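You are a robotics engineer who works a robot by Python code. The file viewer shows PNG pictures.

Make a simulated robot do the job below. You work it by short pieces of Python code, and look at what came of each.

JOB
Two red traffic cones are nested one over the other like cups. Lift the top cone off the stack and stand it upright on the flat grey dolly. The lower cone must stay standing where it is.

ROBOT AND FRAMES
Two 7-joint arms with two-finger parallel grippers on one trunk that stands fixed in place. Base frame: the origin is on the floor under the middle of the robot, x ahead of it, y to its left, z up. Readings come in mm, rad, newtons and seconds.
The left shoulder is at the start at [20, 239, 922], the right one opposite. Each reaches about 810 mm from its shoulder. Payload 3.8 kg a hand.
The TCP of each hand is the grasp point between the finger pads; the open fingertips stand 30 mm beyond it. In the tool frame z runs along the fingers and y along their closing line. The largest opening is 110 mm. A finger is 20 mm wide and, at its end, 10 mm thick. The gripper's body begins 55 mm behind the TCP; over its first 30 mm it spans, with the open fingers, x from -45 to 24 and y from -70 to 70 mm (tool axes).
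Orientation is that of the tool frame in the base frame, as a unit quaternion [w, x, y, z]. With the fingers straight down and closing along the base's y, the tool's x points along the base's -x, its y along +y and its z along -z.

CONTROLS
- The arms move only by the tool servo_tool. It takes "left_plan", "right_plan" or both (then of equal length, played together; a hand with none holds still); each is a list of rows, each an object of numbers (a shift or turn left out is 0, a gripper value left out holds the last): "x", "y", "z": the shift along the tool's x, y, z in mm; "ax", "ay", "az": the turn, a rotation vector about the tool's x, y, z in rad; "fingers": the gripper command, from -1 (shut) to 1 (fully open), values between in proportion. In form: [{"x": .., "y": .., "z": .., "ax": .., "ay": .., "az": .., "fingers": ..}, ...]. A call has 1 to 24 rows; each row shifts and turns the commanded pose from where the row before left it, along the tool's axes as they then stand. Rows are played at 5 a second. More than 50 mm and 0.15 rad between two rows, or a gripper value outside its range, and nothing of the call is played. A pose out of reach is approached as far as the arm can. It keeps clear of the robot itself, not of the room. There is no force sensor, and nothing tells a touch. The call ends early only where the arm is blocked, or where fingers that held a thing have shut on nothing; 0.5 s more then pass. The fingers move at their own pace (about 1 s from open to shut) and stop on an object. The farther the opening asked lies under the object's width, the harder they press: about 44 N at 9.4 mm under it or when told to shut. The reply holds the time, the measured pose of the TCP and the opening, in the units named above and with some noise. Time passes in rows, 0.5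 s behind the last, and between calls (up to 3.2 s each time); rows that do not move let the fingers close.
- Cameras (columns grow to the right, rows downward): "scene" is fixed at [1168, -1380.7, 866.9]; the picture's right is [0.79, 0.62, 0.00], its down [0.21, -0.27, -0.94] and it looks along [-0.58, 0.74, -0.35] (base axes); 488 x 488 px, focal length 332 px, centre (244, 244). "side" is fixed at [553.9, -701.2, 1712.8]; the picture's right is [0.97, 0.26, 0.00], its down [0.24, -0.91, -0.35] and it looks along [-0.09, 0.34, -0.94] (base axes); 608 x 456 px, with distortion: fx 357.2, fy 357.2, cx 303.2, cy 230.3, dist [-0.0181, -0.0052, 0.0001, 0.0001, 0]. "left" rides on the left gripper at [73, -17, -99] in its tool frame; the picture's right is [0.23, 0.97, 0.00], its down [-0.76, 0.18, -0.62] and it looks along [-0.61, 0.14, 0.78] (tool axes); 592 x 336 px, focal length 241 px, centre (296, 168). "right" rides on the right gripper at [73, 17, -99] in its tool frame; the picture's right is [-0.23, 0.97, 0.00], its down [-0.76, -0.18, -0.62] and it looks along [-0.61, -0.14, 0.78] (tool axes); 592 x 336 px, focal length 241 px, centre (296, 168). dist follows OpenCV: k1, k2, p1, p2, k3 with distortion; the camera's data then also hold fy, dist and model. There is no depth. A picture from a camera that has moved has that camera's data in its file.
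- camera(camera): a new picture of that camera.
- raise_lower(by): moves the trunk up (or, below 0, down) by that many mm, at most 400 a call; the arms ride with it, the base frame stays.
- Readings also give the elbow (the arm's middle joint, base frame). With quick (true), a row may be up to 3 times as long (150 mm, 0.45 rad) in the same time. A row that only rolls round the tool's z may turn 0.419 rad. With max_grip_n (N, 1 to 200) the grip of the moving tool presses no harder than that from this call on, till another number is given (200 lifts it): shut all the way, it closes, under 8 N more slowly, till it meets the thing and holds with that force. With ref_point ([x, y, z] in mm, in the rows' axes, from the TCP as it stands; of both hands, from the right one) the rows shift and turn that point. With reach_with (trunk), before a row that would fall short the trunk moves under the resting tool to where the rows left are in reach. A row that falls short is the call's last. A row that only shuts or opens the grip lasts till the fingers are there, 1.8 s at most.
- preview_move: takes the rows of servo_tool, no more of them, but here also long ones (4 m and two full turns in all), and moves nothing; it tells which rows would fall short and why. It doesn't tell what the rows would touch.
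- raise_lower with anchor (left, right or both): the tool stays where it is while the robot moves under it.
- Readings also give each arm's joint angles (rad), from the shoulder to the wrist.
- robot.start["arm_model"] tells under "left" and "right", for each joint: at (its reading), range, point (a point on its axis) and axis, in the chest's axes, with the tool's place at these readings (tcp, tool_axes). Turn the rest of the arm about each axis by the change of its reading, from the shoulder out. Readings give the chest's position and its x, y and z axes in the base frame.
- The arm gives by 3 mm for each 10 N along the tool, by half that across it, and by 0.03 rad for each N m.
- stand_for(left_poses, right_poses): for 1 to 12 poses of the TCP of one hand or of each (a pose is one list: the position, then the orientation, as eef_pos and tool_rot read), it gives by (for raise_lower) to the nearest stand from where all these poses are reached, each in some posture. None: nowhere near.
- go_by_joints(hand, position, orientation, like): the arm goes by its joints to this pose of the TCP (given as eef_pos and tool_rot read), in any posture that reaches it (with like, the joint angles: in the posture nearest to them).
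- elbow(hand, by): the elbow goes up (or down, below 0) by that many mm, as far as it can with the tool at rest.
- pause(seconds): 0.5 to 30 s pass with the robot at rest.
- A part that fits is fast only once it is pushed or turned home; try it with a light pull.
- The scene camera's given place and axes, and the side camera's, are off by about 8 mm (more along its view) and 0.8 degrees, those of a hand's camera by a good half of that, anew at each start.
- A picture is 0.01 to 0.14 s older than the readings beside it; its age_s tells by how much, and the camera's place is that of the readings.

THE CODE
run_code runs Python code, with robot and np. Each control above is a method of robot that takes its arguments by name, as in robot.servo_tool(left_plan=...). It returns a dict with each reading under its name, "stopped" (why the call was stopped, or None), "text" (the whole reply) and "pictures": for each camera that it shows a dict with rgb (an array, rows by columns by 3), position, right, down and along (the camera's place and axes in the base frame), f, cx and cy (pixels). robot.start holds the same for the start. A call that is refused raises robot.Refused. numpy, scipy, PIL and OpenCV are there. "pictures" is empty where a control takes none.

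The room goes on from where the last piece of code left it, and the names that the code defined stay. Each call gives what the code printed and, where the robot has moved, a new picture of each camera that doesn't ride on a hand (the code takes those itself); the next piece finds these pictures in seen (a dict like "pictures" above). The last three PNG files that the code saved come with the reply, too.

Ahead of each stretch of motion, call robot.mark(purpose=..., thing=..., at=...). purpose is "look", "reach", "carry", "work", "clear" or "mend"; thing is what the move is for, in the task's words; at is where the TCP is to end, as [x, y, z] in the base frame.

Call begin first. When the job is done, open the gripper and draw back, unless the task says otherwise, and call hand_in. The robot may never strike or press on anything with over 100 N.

Request:
begin()

```text
The code runs in /workdir/runs/start0.
clock: 0.0
left_eef_pos: [470.3, 125.4, 736.0]
left_tool_rot: [0.001, -0.001, 1.0, -0.001]
left_width: 109.8
left_joint angles: [1.368, 0.515, -1.281, 1.653, -1.733, 1.772, -2.046]
left_elbow: [308.6, 371.2, 869.9]
right_eef_pos: [499.6, -303.3, 647.4]
right_tool_rot: [0.0, 0.0, 1.0, 0.0]
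right_width: 110.2
right_joint angles: [1.115, 0.81, -1.138, 1.517, -1.885, 1.641, -2.513]
right_elbow: [242.7, -452.1, 826.0]
trunk travel left (down, up): [-19.0, 551.0]
chest position: [1.0, 0.2, 922.6]
chest axes: [[1.0, 0.0, 0.0], [0.0, 1.0, 0.0], [0.0, 0.0, 1.0]]
at 0 s; pictures: scene, side
```

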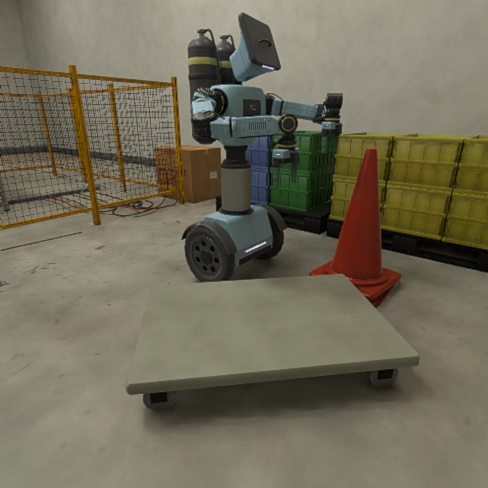

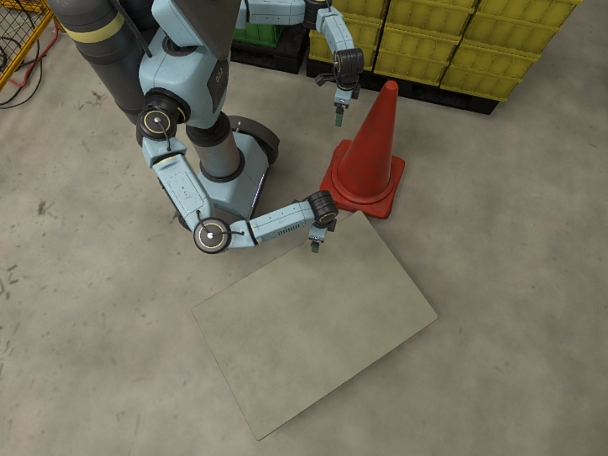

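```python
from PIL import Image
import json
st=robot.start
print(st.keys())
print(st['text'])
print(st['arm_model'])
for k,p in st['pictures'].items():
    print(k,{a:b for a,b in p.items() if a!='rgb'})
P=dict(st['pictures'])
for c in ['left','right']:
    r=robot.camera(camera=c)
    P[c]=r['pictures'][c]
    print(c,{a:b for a,b in P[c].items() if a!='rgb'})
Image.fromarray(P['scene']['rgb']).crop((280,130,430,330)).resize((900,1200),Image.BICUBIC).save('a.png')
Image.fromarray(P['side']['rgb']).crop((300,60,430,240)).resize((910,1260),Image.BICUBIC).save('b.png')
Image.fromarray(np.vstack([P['left']['rgb'],P['right']['rgb']])).resize((1184,1344),Image.BICUBIC).save('c.png')
```

```text
dict_keys(['stopped', 'text', 'clock', 'left_eef_pos', 'left_tool_rot', 'left_width', 'left_joint angles', 'left_elbow', 'right_eef_pos', 'right_tool_rot', 'right_width', 'right_joint angles', 'right_elbow', 'trunk travel left (down, up)', 'chest position', 'chest axes', 'pictures', 'arm_model'])
clock: 0.0
left_eef_pos: [470.3, 125.4, 736.0]
left_tool_rot: [0.001, -0.001, 1.0, -0.001]
left_width: 109.8
left_joint angles: [1.368, 0.515, -1.281, 1.653, -1.733, 1.772, -2.046]
left_elbow: [308.6, 371.2, 869.9]
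right_eef_pos: [499.6, -303.3, 647.4]
right_tool_rot: [0.0, 0.0, 1.0, 0.0]
right_width: 110.2
right_joint angles: [1.115, 0.81, -1.138, 1.517, -1.885, 1.641, -2.513]
right_elbow: [242.7, -452.1, 826.0]
trunk travel left (down, up): [-19.0, 551.0]
chest position: [1.0, 0.2, 922.6]
chest axes: [[1.0, 0.0, 0.0], [0.0, 1.0, 0.0], [0.0, 0.0, 1.0]]
{'left': {'at': [1.36921, 0.51557, -1.28107, 1.65335, -1.73311, 1.77116, -2.04553], 'range': [[-1.15192, 2.96706], [-0.40143, 2.56563], [-2.56563, 2.56563], [0.03491, 2.51327], [-2.86234, 2.86234], [-2.00713, 2.00713], [-3.00197, 3.00197]], 'point': [[20.0, 169.8, 0.0], [20.0, 238.8, 0.0], [102.4, 286.5, -16.8], [310.2, 373.1, -50.7], [379.3, 302.6, -36.4], [469.9, 126.2, 3.9], [469.9, 126.2, -51.1]], 'axis': [[0.0, -1.0, 0.0], [0.2002, 0.0, 0.9797], [-0.8524, -0.493, 0.1742], [-0.0539, -0.2485, -0.9671], [-0.448, 0.8716, -0.199], [0.8894, 0.4572, 0.0], [0.0, 0.0, 1.0]], 'slides': [False, False, False, False, False, False, False], 'tcp': [469.9, 126.2, -186.1], 'tool_axes': [[-1.0, 0.0, 0.0], [0.0, 1.0, 0.0], [0.0, 0.0, -1.0]]}, 'right': {'at': [1.11439, 0.81001, -1.13795, 1.51669, -1.88478, 1.64131, -2.51362], 'range': [[-1.15192, 2.96706], [-0.40143, 2.56563], [-2.56563, 2.56563], [0.03491, 2.51327], [-2.86234, 2.86234], [-2.00713, 2.00713], [-3.00197, 3.00197]], 'point': [[20.0, -169.8, 0.0], [20.0, -238.8, 0.0], [79.9, -308.9, -29.4], [242.5, -453.8, -95.4], [336.4, -420.4, -97.8], [499.8, -301.9, -83.6], [499.8, -301.9, -138.6]], 'axis': [[0.0, -1.0, 0.0], [-0.4407, 0.0, -0.8976], [0.6189, -0.7243, -0.3039], [0.1273, -0.2892, 0.9488], [0.8074, 0.5858, 0.0702], [-0.5872, 0.8094, 0.0001], [-0.0002, -0.0001, -1.0]], 'slides': [False, False, False, False, False, False, False], 'tcp': [499.7, -301.9, -273.6], 'tool_axes': [[-1.0, 0.0003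, 0.0002], [0.0003, 1.0, -0.0001], [-0.0002, -0.0001, -1.0]]}}
scene {'position': array([ 1168. , -1380.7,   866.9]), 'right': array([0.7881, 0.6156, 0.    ]), 'down': array([ 0.2127, -0.2723, -0.9384]), 'along': array([-0.5777,  0.7395, -0.3456]), 'f': 332.3, 'cx': 244.0, 'cy': 244.0, 'age_s': 0.082}
right {'position': array([ 427.3, -283.8,  747.1]), 'right': array([0.2274, 0.9738, 0.0017]), 'down': array([ 0.7602, -0.1786,  0.6246]), 'along': array([ 0.6086, -0.1408, -0.7809]), 'f': 241.4, 'cx': 296.0, 'cy': 168.0, 'age_s': 0.081}
left {'position': array([396.8, 109.4, 834.2]), 'right': array([-2.277e-01,  9.738e-01,  3.000e-04]), 'down': array([0.7614, 0.1778, 0.6234]), 'along': array([ 0.607 ,  0.1422, -0.7819]), 'f': 241.4, 'cx': 296.0, 'cy': 168.0, 'age_s': 0.074}
side {'position': array([ 553.9, -701.2, 1712.8]), 'right': array([0.9667, 0.2557, 0.    ]), 'down': array([ 0.2399, -0.9067, -0.3469]), 'along': array([-0.0887,  0.3353, -0.9379]), 'f': 357.2, 'cx': 303.2, 'cy': 230.3, 'fy': 357.2, 'dist': array([-0.0181, -0.0052,  0.0001,  0.0001,  0.    ]), 'model': 'radial', 'age_s': 0.08}
left {'position': array([396.8, 109.4, 834.2]), 'right': array([-2.277e-01,  9.738e-01,  3.000e-04]), 'down': array([0.7614, 0.1778, 0.6234]), 'along': array([ 0.607 ,  0.1422, -0.7819]), 'f': 241.4, 'cx': 296.0, 'cy': 168.0, 'age_s': 0.074}
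right {'position': array([ 427.3, -283.8,  747.1]), 'right': array([0.2274, 0.9738, 0.0017]), 'down': array([ 0.7602, -0.1786,  0.6246]), 'along': array([ 0.6086, -0.1408, -0.7809]), 'f': 241.4, 'cx': 296.0, 'cy': 168.0, 'age_s': 0.081}
at 0 s; pictures: a.png, b.png, c.png
```

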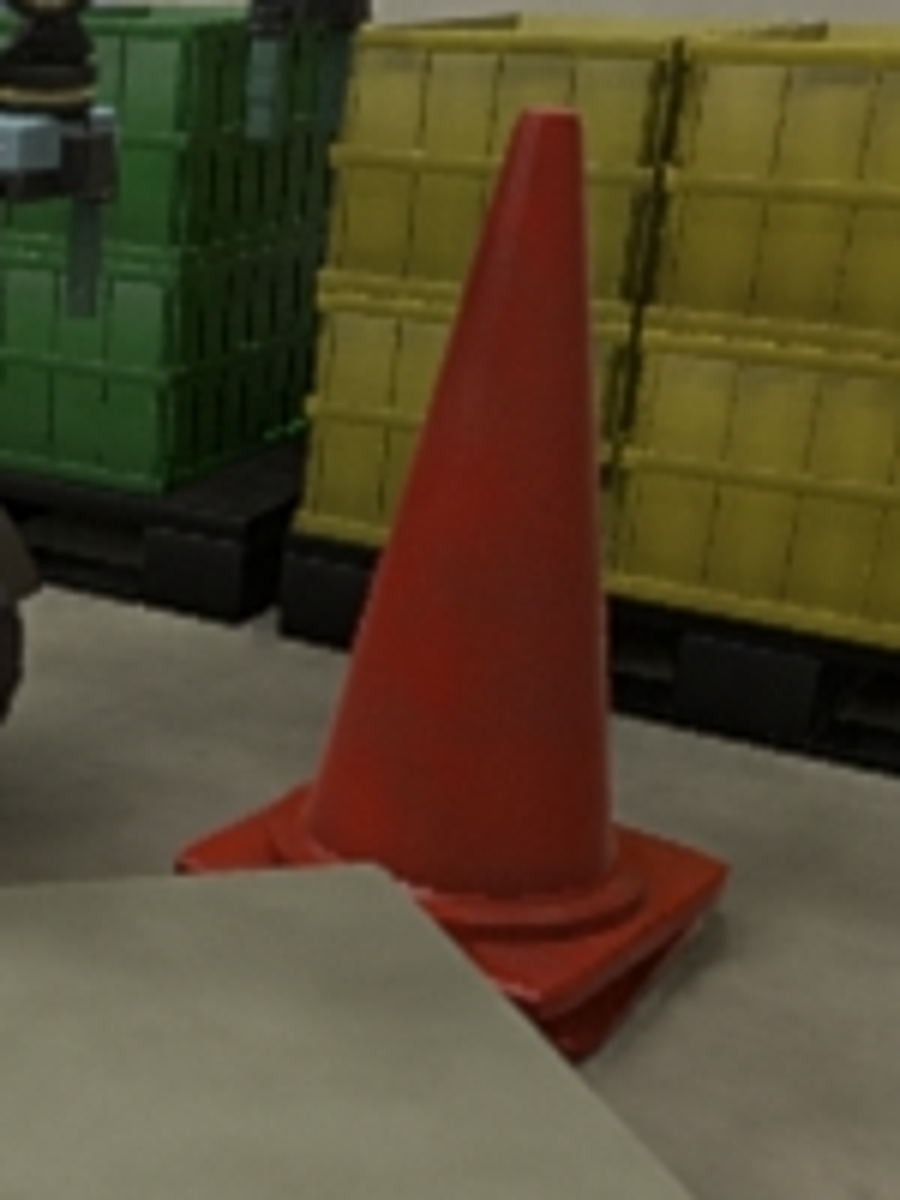

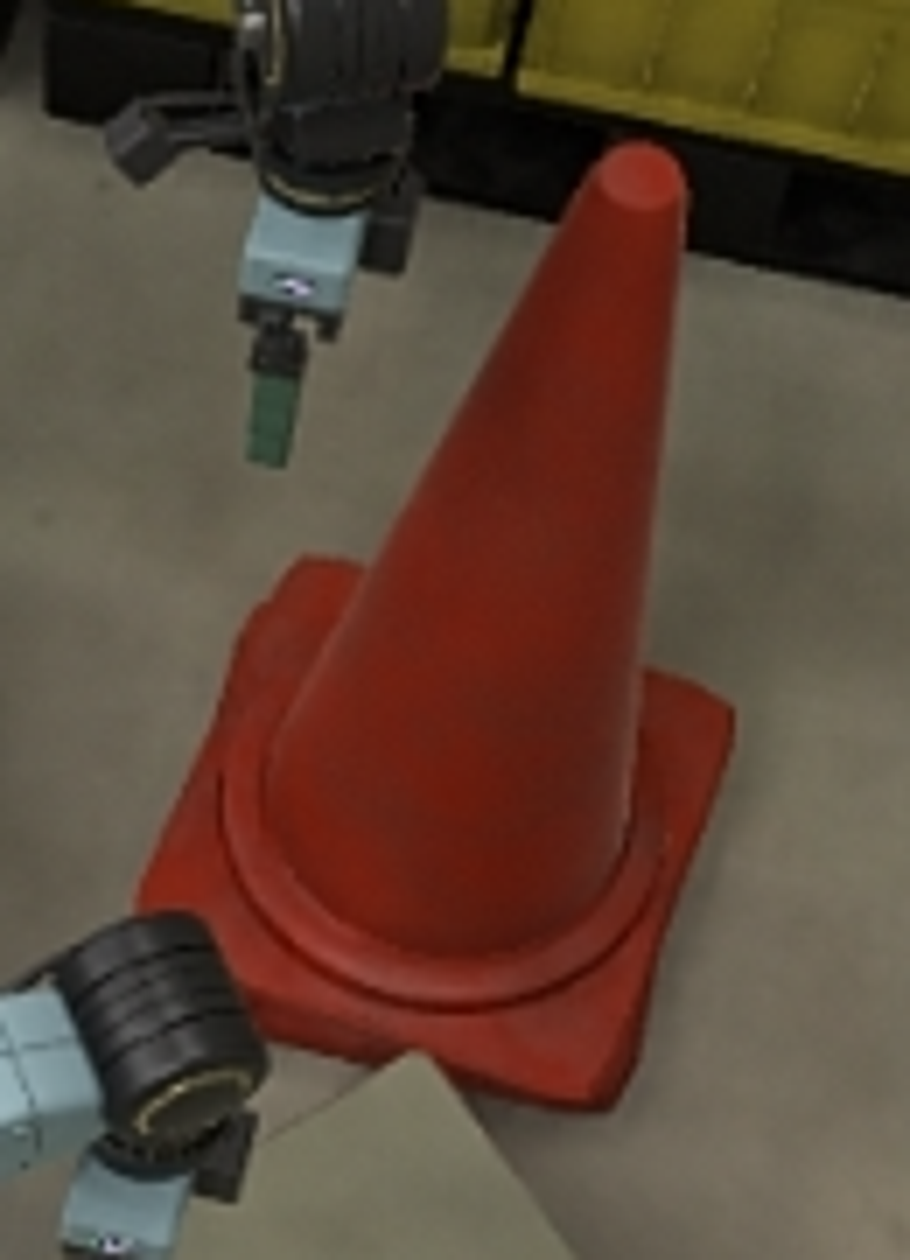

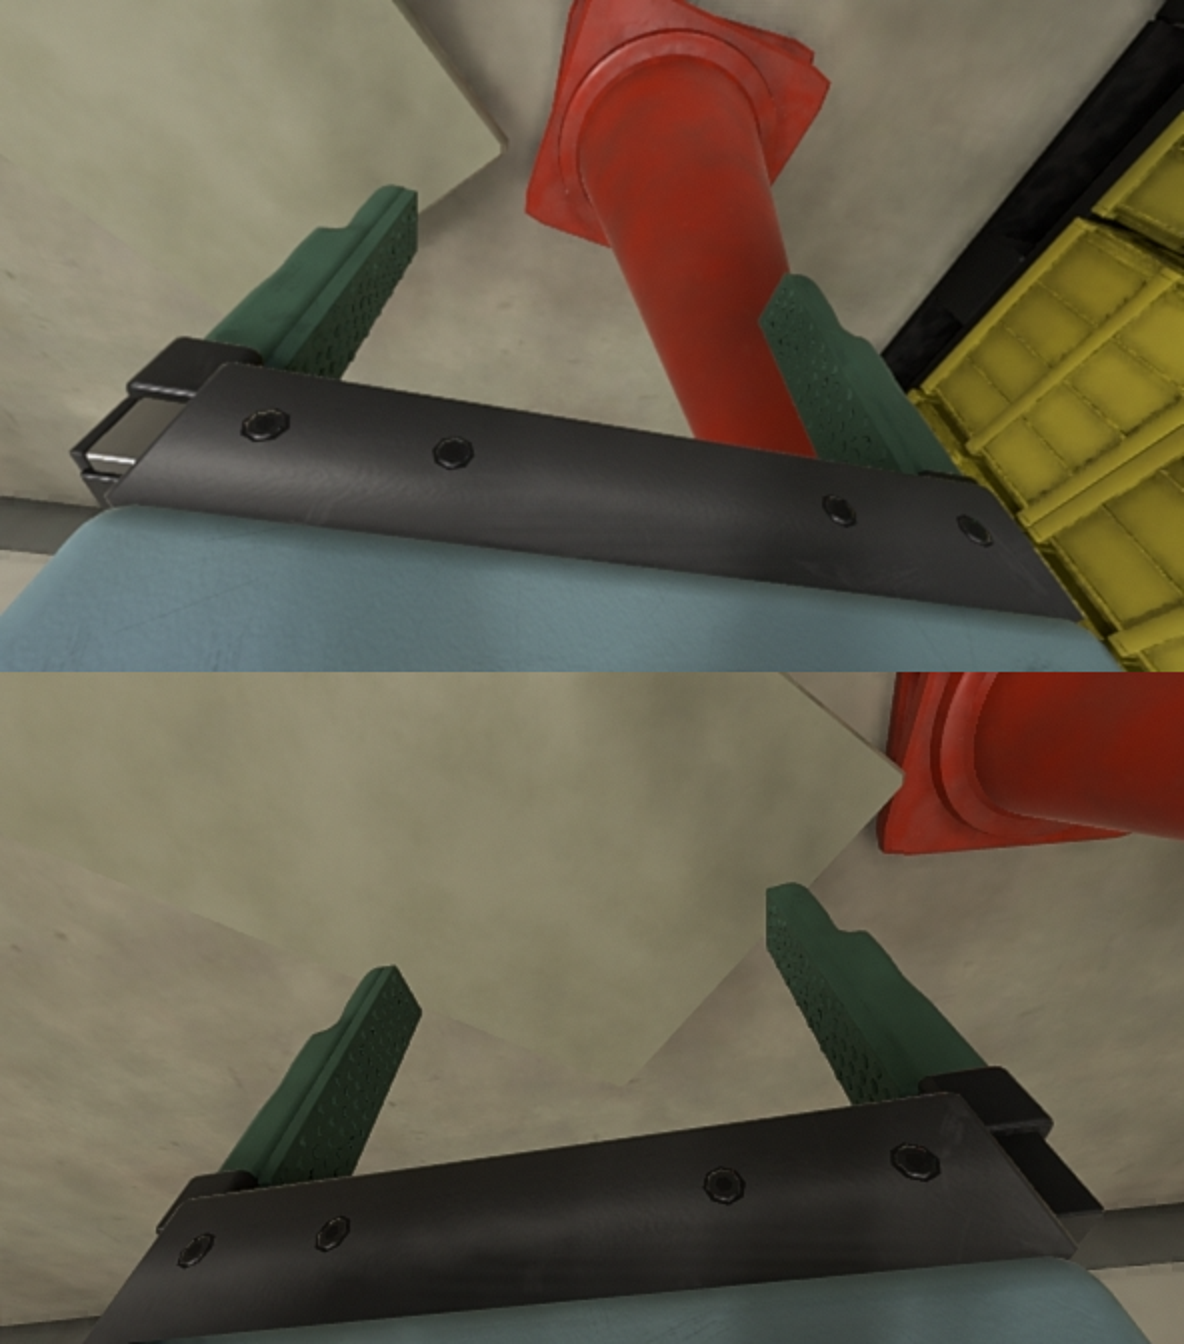

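```python
import cv2
from scipy.spatial.transform import Rotation as Rot
def ray(p,u,v):
    x=(u-p['cx'])/p['f']; y=(v-p['cy'])/p.get('fy',p['f'])
    if 'dist' in p:
        K=np.array([[p['f'],0,p['cx']],[0,p['fy'],p['cy']],[0,0,1]])
        x,y=cv2.undistortPoints(np.array([[[u,v]]],float),K,np.array(p['dist']))[0,0]
    d=p['right']*x+p['down']*y+p['along']
    return np.array(p['position'],float),d/np.linalg.norm(d)
def proj(p,X):
    X=np.atleast_2d(X)-p['position']
    z=X@p['along']; x=X@p['right']/z; y=X@p['down']/z
    if 'dist' in p:
        k1,k2,p1,p2,k3=p['dist']; r2=x*x+y*y; s=1+k1*r2+k2*r2**2+k3*r2**3
        x,y=x*s+2*p1*x*y+p2*(r2+2*x*x), y*s+p1*(r2+2*y*y)+2*p2*x*y
    return np.c_[p['cx']+p['f']*x,p['cy']+p.get('fy',p['f'])*y]
def tri(*rs):
    A=np.zeros((3,3));b=np.zeros(3)
    for o,d in rs:
        M=np.eye(3)-np.outer(d,d);A+=M;b+=M@o
    X=np.linalg.solve(A,b)
    return X.round(1),[round(np.linalg.norm(np.cross(X-o,d)),1) for o,d in rs]
def onz(r,z):
    o,d=r; return (o+d*(z-o[2])/d[2]).round(1)
S,D,L,R=P['scene'],P['side'],P['left'],P['right']
print('tip',tri(ray(S,371.5,148.9),ray(D,391.7,85.1)))
print('dolly near cone',tri(ray(S,343,274),ray(D,360,209.5),ray(L,254,74),ray(R,453,53)))
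print('dolly near cone',tri(ray(S,343,274),ray(D,360,209.5)))
print(tri(ray(S,420,355),ray(D,438,316)))
print(tri(ray(S,126,386),ray(D,257,441)))
print(tri(ray(S,152,283),ray(D,191,309)))
print('base corner',tri(ray(S,309.5,273.5),ray(D,319.5,188.5),ray(L,263.5,105),ray(R,443,90)))
print('base corner',tri(ray(S,401,274.5),ray(D,405,161)))
print('base corner',tri(ray(S,370.5,296),ray(D,385,217)))
Image.fromarray(S['rgb']).resize((1464,1464),Image.BICUBIC).save('a.png')
Image.fromarray(D['rgb']).resize((1520,1140),Image.BICUBIC).save('b.png')
```

```text
tip (array([633.6, 246.6, 742. ]), [np.float64(15.5), np.float64(15.5)])
dolly near cone (array([640.3,  37.2, 166.7]), [np.float64(23.1), np.float64(14.4), np.float64(17.1), np.float64(8.6)])
dolly near cone (array([650.5,  17.2, 191.1]), [np.float64(13.5), np.float64(13.5)])
(array([1066.6, -376.6,  182. ]), [np.float64(10.4), np.float64(10.4)])
(array([  460.7, -1013.5,   182.4]), [np.float64(5.5), np.float64(5.5)])
(array([  56.4, -615.2,  213.8]), [np.float64(7.5), np.float64(7.5)])
base corner (array([569.1,   2.3, 263.6]), [np.float64(103.6), np.float64(133.7), np.float64(121.1), np.float64(107.1)])
base corner (array([827.7, 389.8,  99.8]), [np.float64(13.9), np.float64(13.9)])
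base corner (array([780.7,  48.9, 104.7]), [np.float64(12.4), np.float64(12.4)])
at 0 s; pictures: a.png, b.png
```

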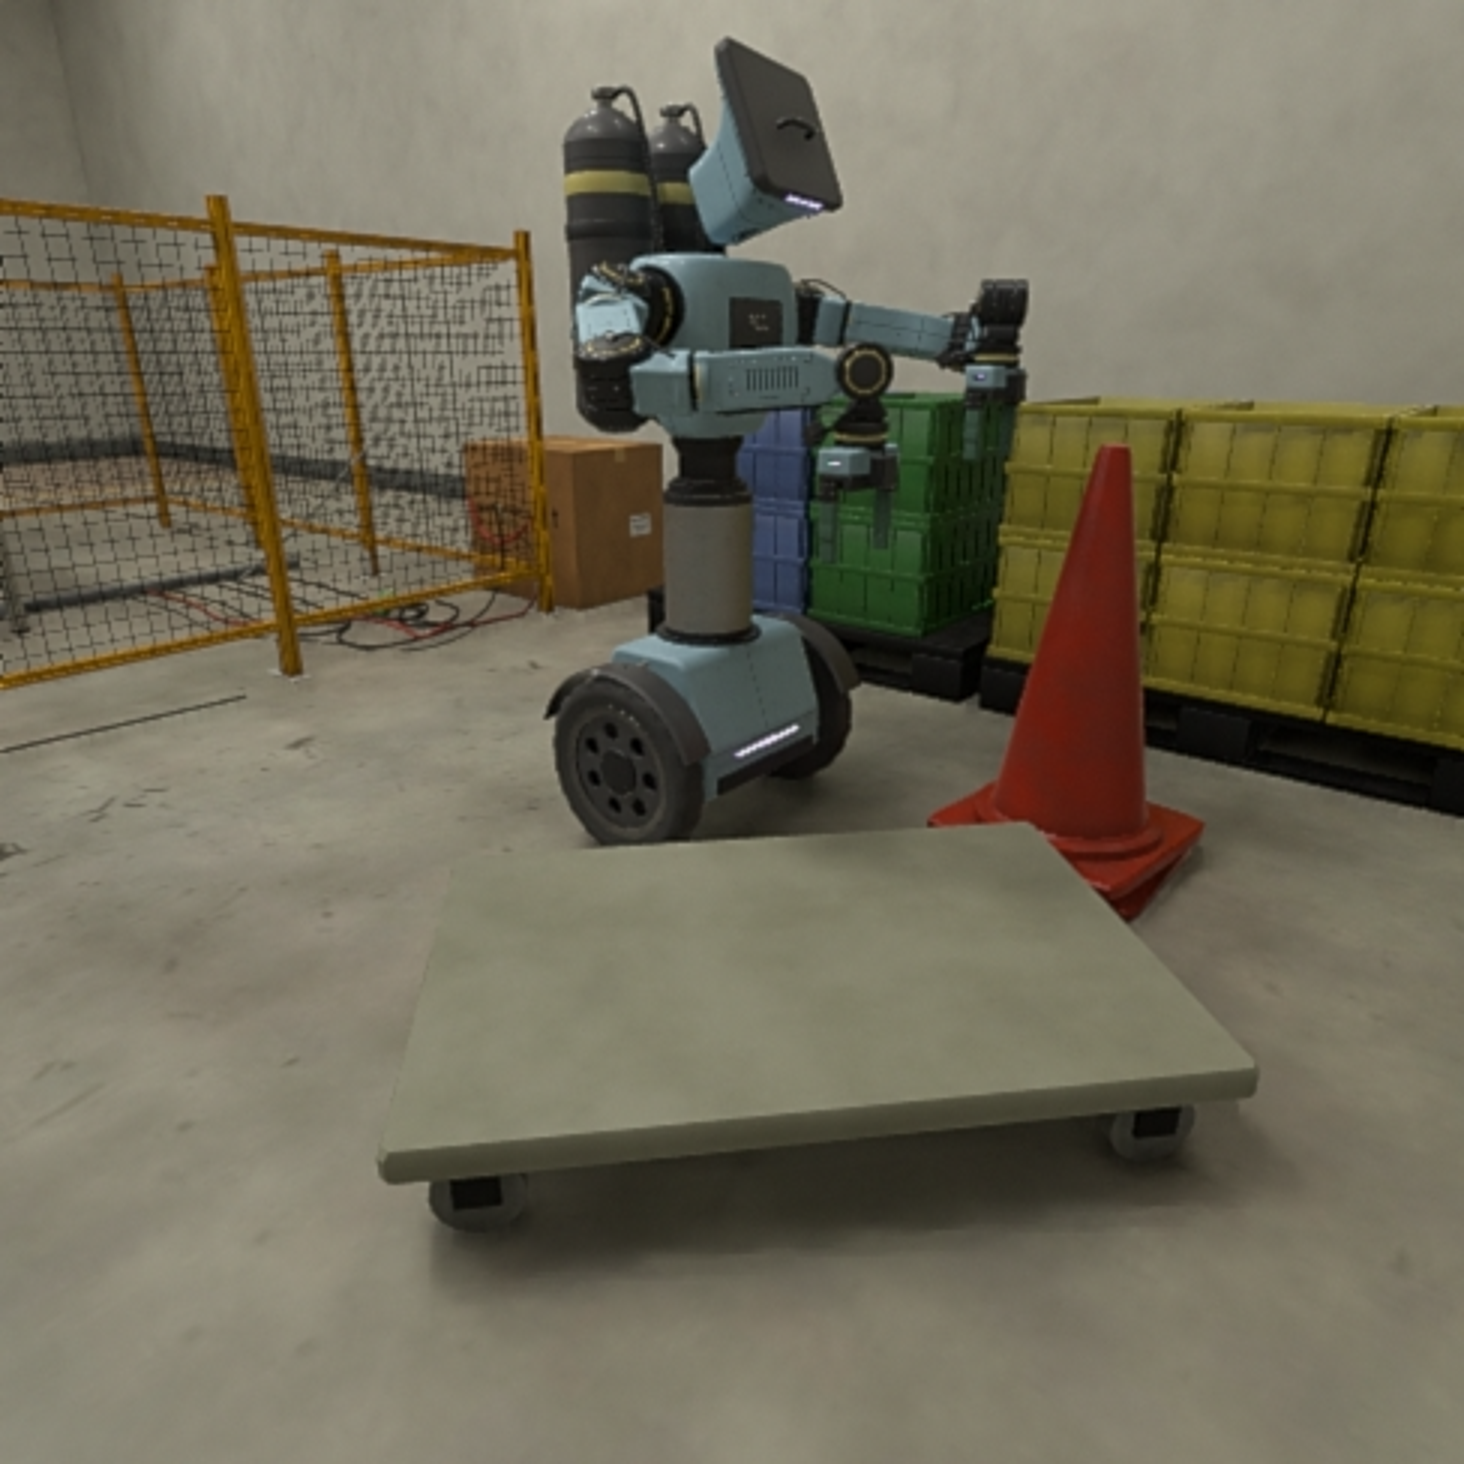

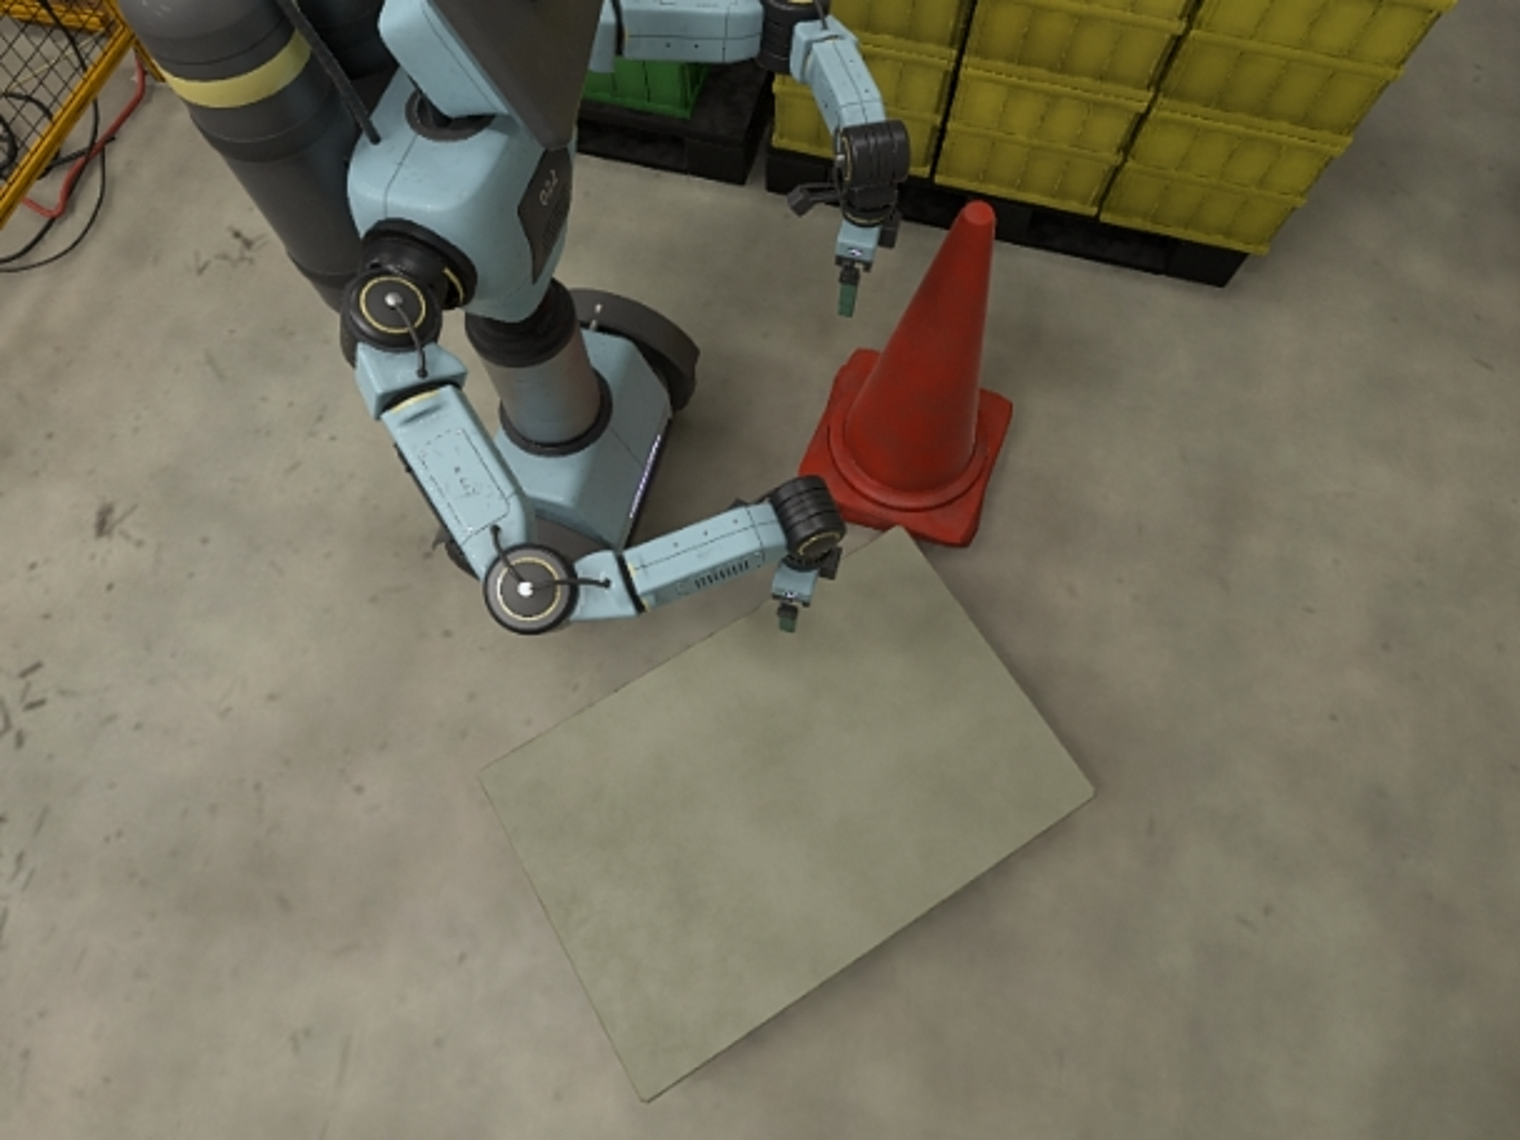

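```python
from PIL import ImageDraw
def avg(c,n=6):
    ps=[robot.camera(camera=c)['pictures'][c] for _ in range(n)]
    p=dict(ps[0]); p['rgb']=np.mean([q['rgb'] for q in ps],0).round().astype(np.uint8)
    for k in ['position','right','down','along']: p[k]=np.mean([q[k] for q in ps],0)
    return p
S,D,L,R=[avg(c) for c in ['scene','side','left','right']]
def tiles(items,name,half=12,sc=14,cols=4,gain=1.4):
    w=2*half*sc
    rows=(len(items)+cols-1)//cols
    out=Image.new('RGB',(cols*(w+4),rows*(w+4)),'white')
    for i,it in enumerate(items):
        p,u,v=it[:3]
        u0,v0=int(round(u))-half,int(round(v))-half
        im=Image.fromarray(np.clip(p['rgb']*gain,0,255).astype(np.uint8)).crop((u0,v0,u0+2*half,v0+2*half)).resize((w,w),Image.BICUBIC)
        d=ImageDraw.Draw(im)
        x,y=(u-u0)*sc,(v-v0)*sc
        d.ellipse((x-3,y-3,x+3,y+3),outline='cyan')
        d.text((3,3),f"{i}: {u:.1f},{v:.1f} o={u0},{v0}",fill='yellow')
        out.paste(im,((i%cols)*(w+4),(i//cols)*(w+4)))
    out.save(name)
lt=np.array([470.3,125.8,736.]); rt=np.array([499.8,-302.6,648])
tips=[lt+[0,-60,-30],lt+[0,60,-30],rt+[0,-60,-30],rt+[0,60,-30]]
it=[(S,*proj(S,t)[0]) for t in tips]+[(D,*proj(D,t)[0]) for t in tips]
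tiles(it,'a.png')
tiles([(S,343,274),(S,420,355),(S,126,386),(S,152,286),(D,360,209.5),(D,438,316),(D,257,441),(D,191,309),(L,254,74),(R,453,53),(R,311,207)],'b.png')
tiles([(S,309.5,273.5),(S,370.5,296),(S,401,274.5),(S,371.5,148.9),(D,319.5,188.5),(D,385,217),(D,405,161),(D,391.7,85.1),(L,263.5,105),(L,415,41),(R,443,90),(D,343.5,139)],'c.png')
```

```text
at 0 s; pictures: a.png, b.png, c.png
```

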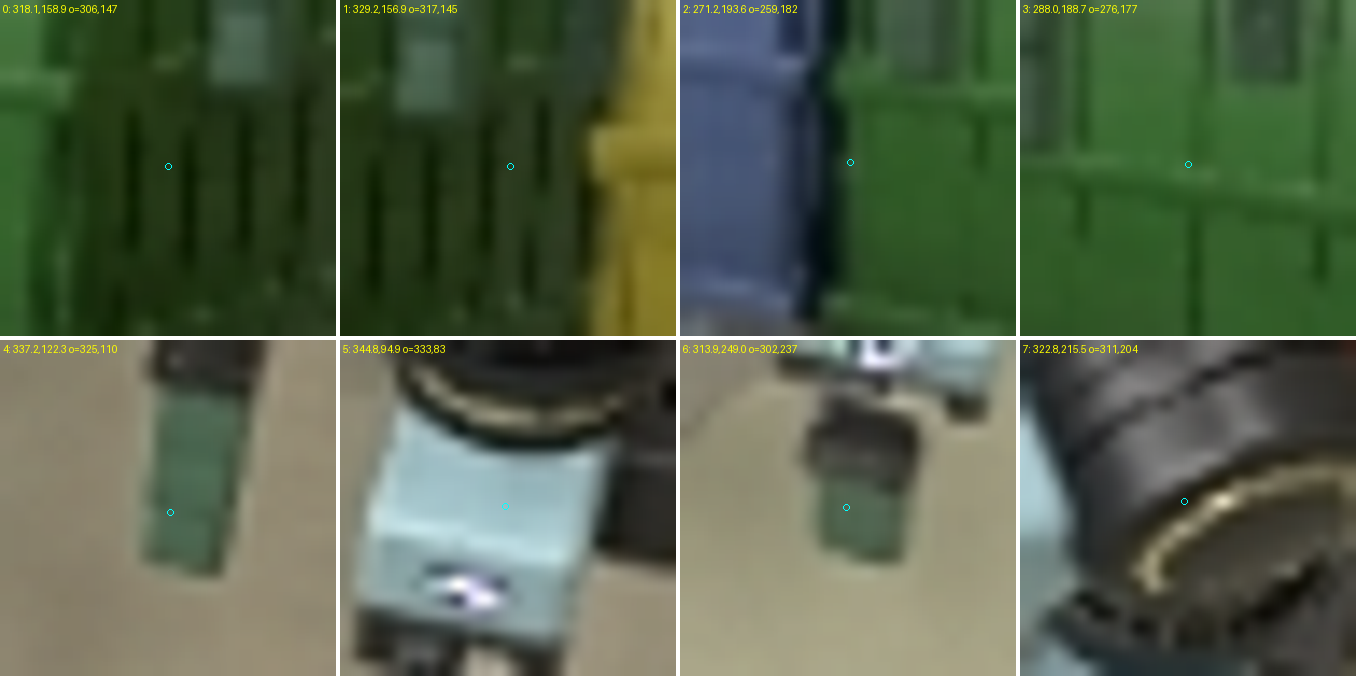

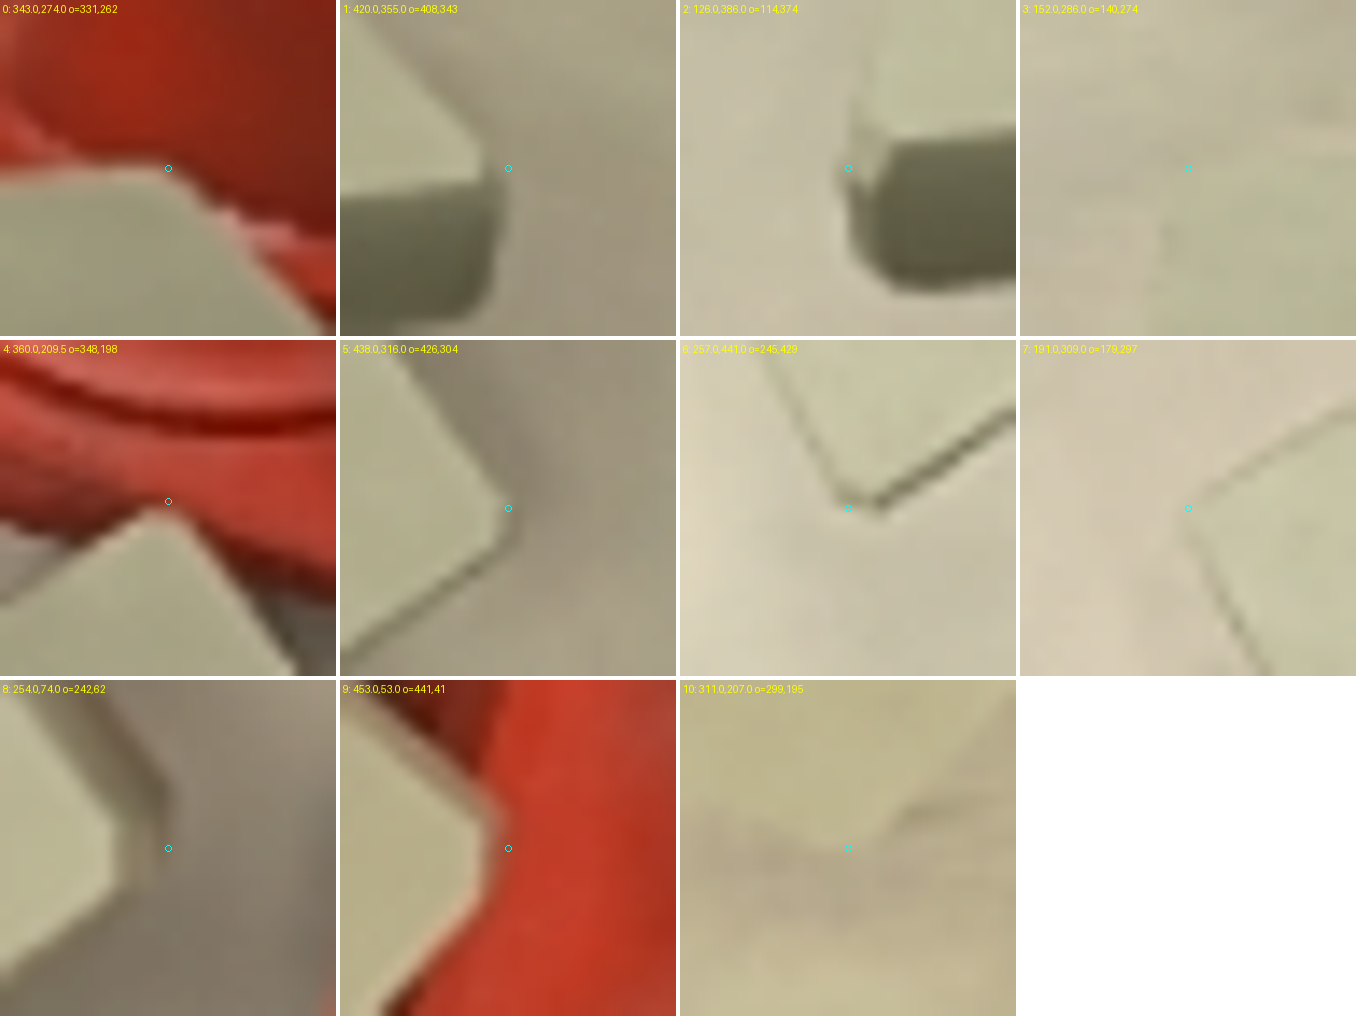

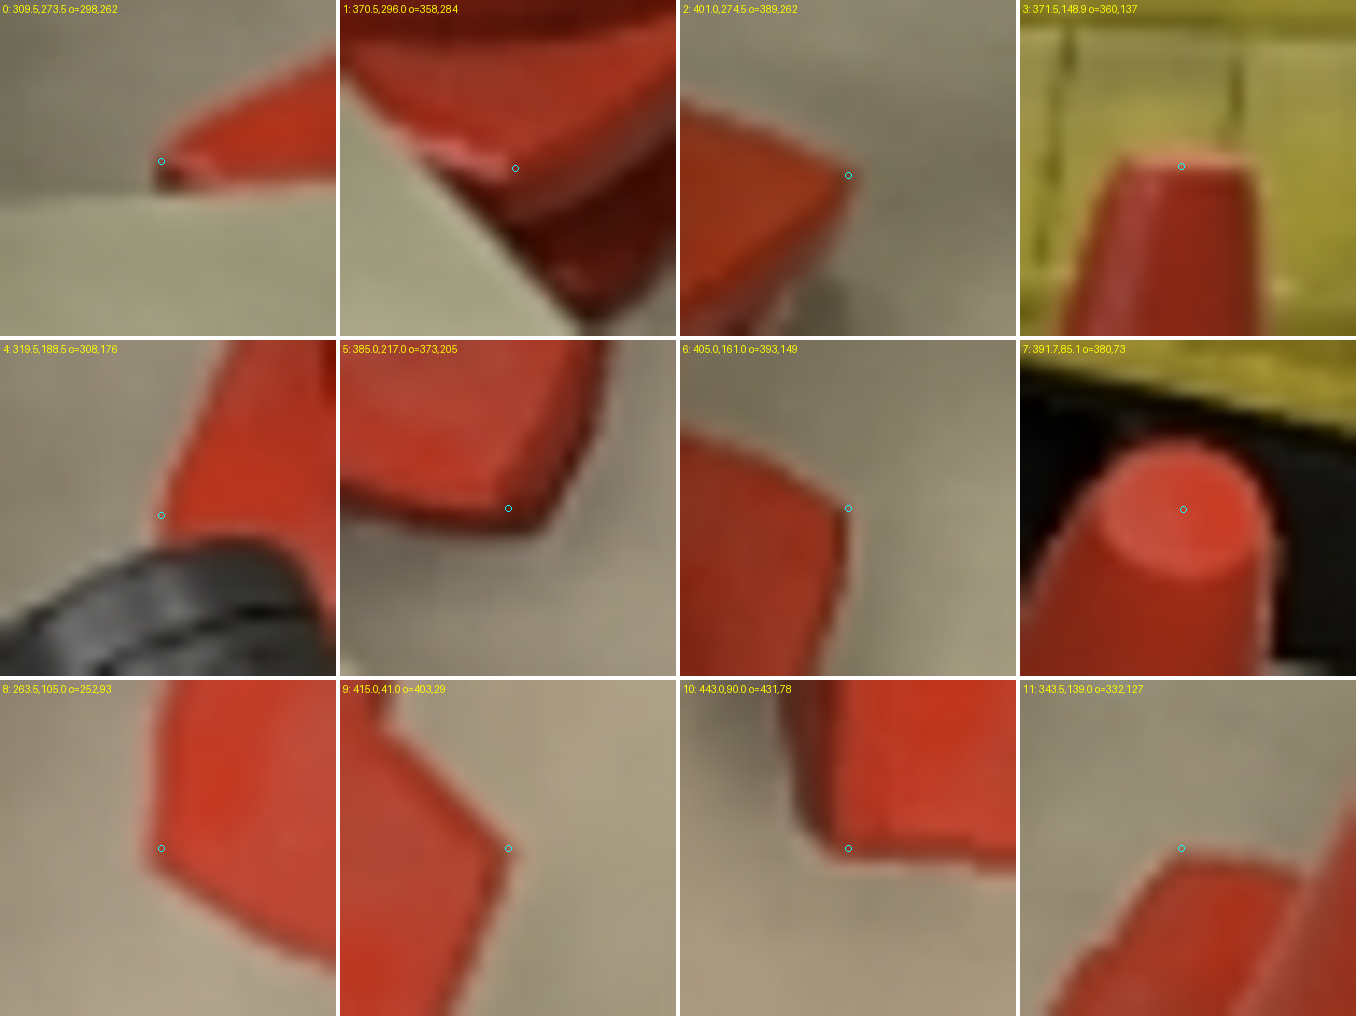

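```python
from scipy.optimize import least_squares
def adj(p,x):
    q=dict(p); Rm=Rot.from_rotvec(x[3:6]).as_matrix()
    B=np.c_[p['right'],p['down'],p['along']]
    U,_,Vt=np.linalg.svd(B);B=U@Vt
    B2=B@Rm
    q['right'],q['down'],q['along']=B2.T
    q['position']=p['position']+B@x[:3]
    return q
def redness(p):
    a=p['rgb'].astype(float); return (a[...,0]-a[...,1])/(a[...,0]+a[...,1]+10)
def edges(p,segs,step=3,w=4):
    # subpixel edge in green channel across segment
    from scipy.ndimage import map_coordinates as mc
    g=p['rgb'].astype(float); out=[]
    rr=redness(p)
    for (a,b) in segs:
        a=np.array(a,float);b=np.array(b,float);n=int(np.linalg.norm(b-a)/step)
        t=(b-a)/np.linalg.norm(b-a);nn=np.array([-t[1],t[0]])
        for s in np.linspace(0,1,n):
            c=a+(b-a)*s; ss=np.arange(-w,w+.01,.1); pts=c+ss[:,None]*nn
            v=mc(g[...,1],[pts[:,1]-.5,pts[:,0]-.5],order=3)
            dv=np.abs(np.gradient(v)); out.append(pts[np.argmax(dv)])
    return np.array(out)
E={'S':edges(S,[((365.5,152),(332.5,260)),((377,152),(381.8,262))],w=2.5),
   'D':edges(D,[((380,91),(353,139)),((397.7,97),(392.3,153))],w=2.5),
   'L':edges(L,[((307,126),(346,216)),((386.5,97),(394,133))],w=3),
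   'R':edges(R,[((570,81),(590,83.5))],w=3)}
cams={'S':S,'D':D,'L':L,'R':R}
ch=np.array([0.3,0,922.2]); am=st['arm_model']
def jp(h,i,t): return ch+np.array(am[h]['point'][i])+t*np.array(am[h]['axis'][i])
def cone_res(p,uv,cx,cy,zt,r0,k):
    out=[]
    for u,v in uv:
        o,d=ray(p,u,v)
        ts=np.linspace(30,2600,2600); X=o+ts[:,None]*d
        f=np.hypot(X[:,0]-cx,X[:,1]-cy)-(r0+k*(zt-X[:,2]))
        i=np.argmin(f); out.append(f[i]/ts[i]*p['f'])
    return np.array(out)
def model(x,verbose=False):
    C={k:adj(cams[k],x[6*i:6*i+6]) for i,k in enumerate('SDLR')}
    dx,dy,dz,dyaw,dl,dw,cx,cy,zt,r0,k,bz,bh,byaw,t1,t2,t3=x[24:]
    res=[]
    def ob(c,X,uv,s=0.7,n=''):
        e=(proj(C[c],X)[0]-uv)
        if verbose: print(c,n,np.round(X),e.round(1))
        res.extend(e/s)
    for t,uv in zip(tips,[(323.1,153.2),(334.5,151.6),(276,187.9),(293.4,183.1)]): ob('S',t,uv)
    ob('D',lt+[0,-65,-30],(338,126.4)); ob('D',rt+[0,-65,-30],(314.9,252.6))
    ob('D',jp('right',3,t1),(210,235.6)); ob('D',jp('right',1,t2),(157.2,119.6)); ob('S',jp('right',5,t3),(289.3,123.3))
    e1=np.array([np.cos(dyaw),np.sin(dyaw),0]);e2=np.array([-np.sin(dyaw),np.cos(dyaw),0]);c=np.array([dx,dy,dz])
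    A=c+e1*dl/2+e2*dw/2;B=c+e1*dl/2-e2*dw/2;Cc=c-e1*dl/2-e2*dw/2;Dd=c-e1*dl/2+e2*dw/2
    for cc,X,uv in [('S',A,(342.5,273.6)),('D',A,(359.8,209.6)),('L',A,(251.6,75.2)),('R',A,(452.5,54)),('S',B,(419.5,355.7)),('D',B,(438.5,317)),('R',B,(311,208)),('S',Cc,(126.8,384.2)),('D',Cc,(257.5,441)),('S',Dd,(151,286.5)),('D',Dd,(190.5,309.3))]: ob(cc,X,uv,.8,'dolly')
    def bc(i): a=byaw+np.pi/4+i*np.pi/2; return np.array([cx+bh*np.cos(a),cy+bh*np.sin(a),bz])
    for cc,i,uv in [('S',2,(309.5,273.5)),('S',3,(370.5,296.5)),('S',0,(401.3,274.5)),('D',2,(319,189.5)),('D',3,(384,217)),('D',0,(405,161)),('L',3,(262.5,105.7)),('L',1,(415.5,41)),('R',3,(442,90.5))]: ob(cc,bc(i),uv,1.2,'base')
    for kk in E:
        r=cone_res(C[kk],E[kk],cx,cy,zt,r0,k); res.extend(r/1.2)
        if verbose: print(kk,r.round(1))
    for i in range(4):
        s=1 if i<2 else .55
        res.extend(x[6*i:6*i+3]/(np.array([5,5,9])*s)); res.extend(x[6*i+3:6*i+6]/(0.010*s))
    return np.array(res)
x0=np.r_[np.zeros(24),560,-490,170,0.8,900,600,630,250,730,20,.17,80,245,-.15,50,-50,-40]
sc=np.r_[np.tile([5,5,5,.01,.01,.01],4),10,10,10,.02,10,10,10,10,10,2,.01,10,10,.05,10,10,10]
sol=least_squares(model,x0,x_scale=sc,loss='soft_l1',diff_step=None)
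model(sol.x,True)
cov=np.linalg.inv(sol.jac.T@sol.jac)
np.set_printoptions(suppress=True,linewidth=150)
print(sol.x[:24].reshape(4,6).round(4))
for n,v,s in zip('dx,dy,dz,dyaw,dl,dw,cx,cy,zt,r0,k,bz,bh,byaw,t1,t2,t3'.split(','),sol.x[24:],np.sqrt(np.diag(cov))[24:]): print(n,round(v,3),round(s,3))
```

```text
S  [470.  66. 706.] [0.3 0.1]
S  [470. 186. 706.] [ 0.2 -0.3]
S  [ 500. -363.  618.] [0.1 0. ]
S  [ 500. -243.  618.] [-0.4  0.1]
D  [470.  61. 706.] [-0.2 -0.1]
D  [ 500. -368.  618.] [-0.2  0.1]
D  [ 251. -472.  887.] [ 0.  -0.1]
D  [  48. -239.  978.] [0. 0.]
S  [ 542. -359.  839.] [-0.1  0.7]
S dolly [635.  33. 160.] [0.2 0.2]
D dolly [635.  33. 160.] [0.2 0.2]
L dolly [635.  33. 160.] [-0.4 -0.2]
R dolly [635.  33. 160.] [-0.  -0.2]
S dolly [1062. -372.  160.] [ 0.1 -0.4]
D dolly [1062. -372.  160.] [ 0.1 -0.1]
R dolly [1062. -372.  160.] [ 0.3 -0.1]
S dolly [  450. -1017.   160.] [-0.3  0.4]
D dolly [  450. -1017.   160.] [-0.2  0.1]
S dolly [  24. -612.  160.] [ 0.9 -0.4]
D dolly [  24. -612.  160.] [ 0.1 -0.2]
S base [417. 122.  65.] [-0.1 -0.4]
S base [765.  71.  65.] [-0.6  0.2]
S base [816. 419.  65.] [ 0.4 -0.1]
D base [417. 122.  65.] [0.2 2.6]
D base [765.  71.  65.] [-0.  -0.2]
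D base [816. 419.  65.] [-0.1 -0. ]
L base [765.  71.  65.] [0.  0.8]
L base [468. 469.  65.] [0.1 0.2]
R base [765.  71.  65.] [ 0.  -0.7]
S [ 0.   0.  -0.2 -0.3 -0.4 -0.2 -0.2 -0.2 -0.2  0.  -0.  -0.  -0.  -0.2
 -0.1 -0.2 -0.2 -0.2 -0.2 -0.2 -0.2  2.  -0.1 -0.6  0.6  0.7  0.5  0.6
  0.7 -0.9 -0.2 -0.1 -0.2 -0.4 -0.5 -0.4 -0.2 -0.  -0.1 -0.1 -0.3 -0.2
 -0.  -0.1 -0.1 -0.2 -0.2 -0.2 -0.4 -0.5 -0.1 -0.1 -0.2 -0.4  2.2  0.6
 -0.8 -0.6 -0.7 -0.1 -0.2 -0.2  0.7  0.6  0.5  0.3  0.4  0.5  1.7 -0.2
 -0.2 -0.2  0. ]
D [ 0.4 -0.1  0.  -0.1 -0.1 -0.2 -0.1 -0.2 -0.  -0.  -0.1 -0.1 -0.1 -0.1
 -0.2 -0.1 -0.1 -0.2 -0.1  0.1  0.1  0.   0.1  0.1  0.   0.   0.3 -0.1
 -0.  -0.3 -0.2 -0.  -0.3 -0.3 -0.6 -0.6]
L [-0.   0.1 -0.1  0.  -0.1  0.  -0.  -0.1 -0.   0.1  0.   0.   0.   0.1
  0.1  0.1  0.1  0.2 -0.   0.1  0.1  0.1  0.   0.   0.1  0.2 -0.  -0.
  0.2  0.  -0.1  0.   0.1 -0.   0.1 -0.1  0.1  0.2  0.2  0.1  0.2  0.3
  0.4  0.1]
R [-0.1 -0.2 -0.1 -0.  -0.2 -0.1]
[[-1.9216  6.7887  5.2787 -0.0105 -0.0122 -0.0024]
 [-3.4352 -2.6356 -4.2381  0.0044 -0.0004  0.001 ]
 [-0.9264 -0.1272  3.5493 -0.0019 -0.0084 -0.0022]
 [ 0.6657 -1.5962 -0.8198  0.0095  0.0028 -0.0016]]
dx 542.837 2.32
dy -491.87 2.64
dz 160.248 3.67
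dyaw 0.811 0.004
dl 888.813 4.297
dw 588.302 3.125
cx 616.422 1.883
cy 270.21 3.092
zt 878.662 21090846.655
r0 -3.668 3636640.757
k 0.172 0.003
bz 64.598 4.885
bh 248.374 2.049
byaw -0.145 0.009
t1 63.073 10.893
t2 -61.991 5.352
t3 -70.813 35.993
at 0 s; pictures: none, as the robot has not moved
```

```python
X=sol.x.copy()
CAL={'scene':X[0:6],'side':X[6:12],'left':X[12:18],'right':X[18:24]}
C={k:adj(cams[k],X[6*i:6*i+6]) for i,k in enumerate('SDLR')}
tip,e=tri(ray(C['S'],371.8,148.6),ray(C['D'],391.5,85.1)); print(tip,e)
cx,cy,zt,r0,k=X[30:35]
rad=lambda z:r0+k*(zt-z)
print([ (z,round(2*rad(z),1)) for z in [tip[2],720,700,680,660,100]])
def quat(M):
    q=Rot.from_matrix(M).as_quat(); return [q[3],q[0],q[1],q[2]]
def mat(q): return Rot.from_quat([q[1],q[2],q[3],q[0]]).as_matrix()
R0=np.diag([-1.,1,-1])
def ori(yaw,pitch,roll=0): # pitch 0: down, 90: horizontal along yaw
    return Rot.from_euler('z',yaw,degrees=True).as_matrix()@Rot.from_euler('y',-pitch,degrees=True).as_matrix()@R0@Rot.from_euler('z',roll,degrees=True).as_matrix()
print(ori(0,90).round(2))
for hand in ['left','right']:
  for pitch in [0,45,70,90]:
    for nm,pos,yaw in [('grasp',[616,270,700],0 if hand=='left' else 40),('top',[616,270,1400],0 if hand=='left' else 40),('place',[600,-380,810],-45 if hand=='left' else -10),('place2',[543,-492,810],-50 if hand=='left' else -20)]:
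        r=robot.stand_for(**{hand+'_poses':[list(map(float,pos))+list(map(float,quat(ori(yaw,pitch))))]})
        print(hand,pitch,nm,r['text'][:150].replace('\n',' '))
```

```text
[617.  270.2 720.4] [np.float64(0.6), np.float64(0.6)]
[(np.float64(720.4), np.float64(47.2)), (720, np.float64(47.4)), (700, np.float64(54.3)), (680, np.float64(61.2)), (660, np.float64(68.1)), (100, np.float64(261.2))]
[[-0.  0.  1.]
 [ 0.  1.  0.]
 [-1.  0. -0.]]
left 0 grasp by: None
left 0 top by: None
left 0 place by: None
left 0 place2 by: None
left 45 grasp by: 0.0
left 45 top by: 500.0
left 45 place by: None
left 45 place2 by: None
left 70 grasp by: 0.0
left 70 top by: 300.0
left 70 place by: None
left 70 place2 by: None
left 90 grasp by: 0.0
left 90 top by: 200.0
left 90 place by: None
left 90 place2 by: None
right 0 grasp by: None
right 0 top by: None
right 0 place by: None
right 0 place2 by: 0.0
right 45 grasp by: None
right 45 top by: None
right 45 place by: 0.0
right 45 place2 by: 0.0
right 70 grasp by: None
right 70 top by: None
right 70 place by: 0.0
right 70 place2 by: 0.0
right 90 grasp by: None
right 90 top by: None
right 90 place by: 0.0
right 90 place2 by: 0.0
at 0 s; pictures: scene, side
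```

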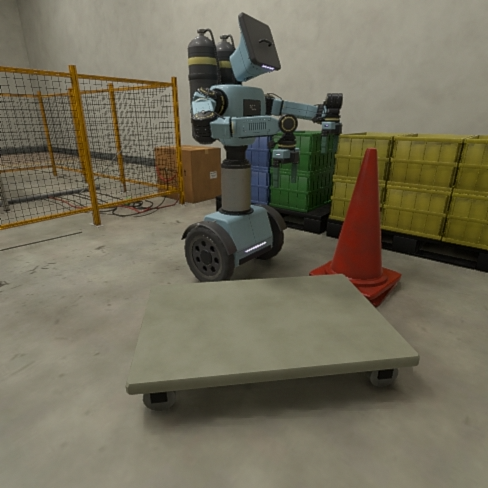

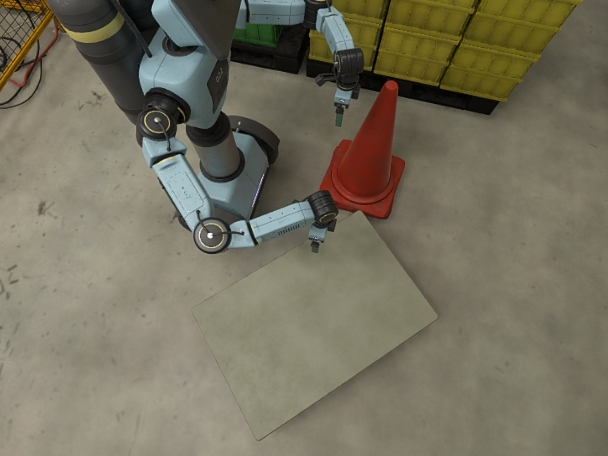

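```python
from scipy.spatial.transform import Slerp
def rows_from(p0,M0,poses,fingers=None):
    rows=[];p=np.array(p0,float);M=M0
    for i,(q,N) in enumerate(poses):
        d=M.T@(np.array(q,float)-p); a=Rot.from_matrix(M.T@N).as_rotvec()
        r=dict(x=float(d[0]),y=float(d[1]),z=float(d[2]),ax=float(a[0]),ay=float(a[1]),az=float(a[2]))
        if fingers is not None and fingers[i] is not None: r['fingers']=float(fingers[i])
        rows.append(r);p=np.array(q,float);M=N
    return rows
dyaw=X[27]; e1=np.array([np.cos(dyaw),np.sin(dyaw),0]);e2=np.array([-np.sin(dyaw),np.cos(dyaw),0]);dc=X[24:27]
A=dc+e1*X[28]/2+e2*X[29]/2
def onD(a,b,z): q=A-e1*a-e2*b; q[2]=z; return q
pL=np.array(st['left_eef_pos']);ML=mat(st['left_tool_rot'])
pR=np.array(st['right_eef_pos']);MR=mat(st['right_tool_rot'])
for pitch in [80,85,90]:
    print(pitch,[(b,robot.stand_for(left_poses=[list(map(float,onD(274,b,800)))+list(map(float,quat(ori(-43.5,pitch))))])['text']) for b in [180,190,200,210,220,230]])
for pitch in [85,90]:
    G=ori(-8.3,pitch);Pm=ori(-43.5,pitch)
    poses=[([517,284,690],G),([616.5,270,680],G),([616.5,270,1000],G),([616.5,270,1300],G),([616.5,270,1360],G),([600,0,1340],ori(-25,pitch)),(onD(274,190,1100),Pm),(onD(274,205,900),Pm),(onD(274,205,800),Pm)]
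    print(robot.preview_move(left_plan=rows_from(pL,ML,poses))['text'])
print(onD(274,205,800))
for z in [680,690,700]:
  for back in [0,10]:
    print(z,back,robot.stand_for(right_poses=[[616.5-back*.76,270-back*.65,z]+list(map(float,quat(ori(40.5,75))))])['text'])
```

```text
80 [(180, 'by: None'), (190, 'by: None'), (200, 'by: None'), (210, 'by: None'), (220, 'by: None'), (230, 'by: None')]
85 [(180, 'by: None'), (190, 'by: None'), (200, 'by: None'), (210, 'by: None'), (220, 'by: None'), (230, 'by: None')]
90 [(180, 'by: None'), (190, 'by: None'), (200, 'by: None'), (210, 'by: None'), (220, 'by: None'), (230, 'by: None')]
left hand would fall short: row 1, 2, 3, 5, 7, 8, 9 (row 1: joint 5 at its end (1 is at the shoulder); short by 55.0 mm and 0.489 rad; no clear posture reaches the last pose from here; with reach_with the robot looks for a place from which the rows are in reach)
left hand would fall short: row 1, 2, 3, 7, 8, 9 (row 1: joint 5 at its end (1 is at the shoulder); short by 62.0 mm and 0.576 rad; no clear posture reaches the last pose from here; with reach_with the robot looks for a place from which the rows are in reach)
[ 595.49397706 -306.90048736  800.        ]
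680 0 by: None
680 10 by: None
690 0 by: None
690 10 by: None
700 0 by: None
700 10 by: None
at 0 s; pictures: scene, side
```

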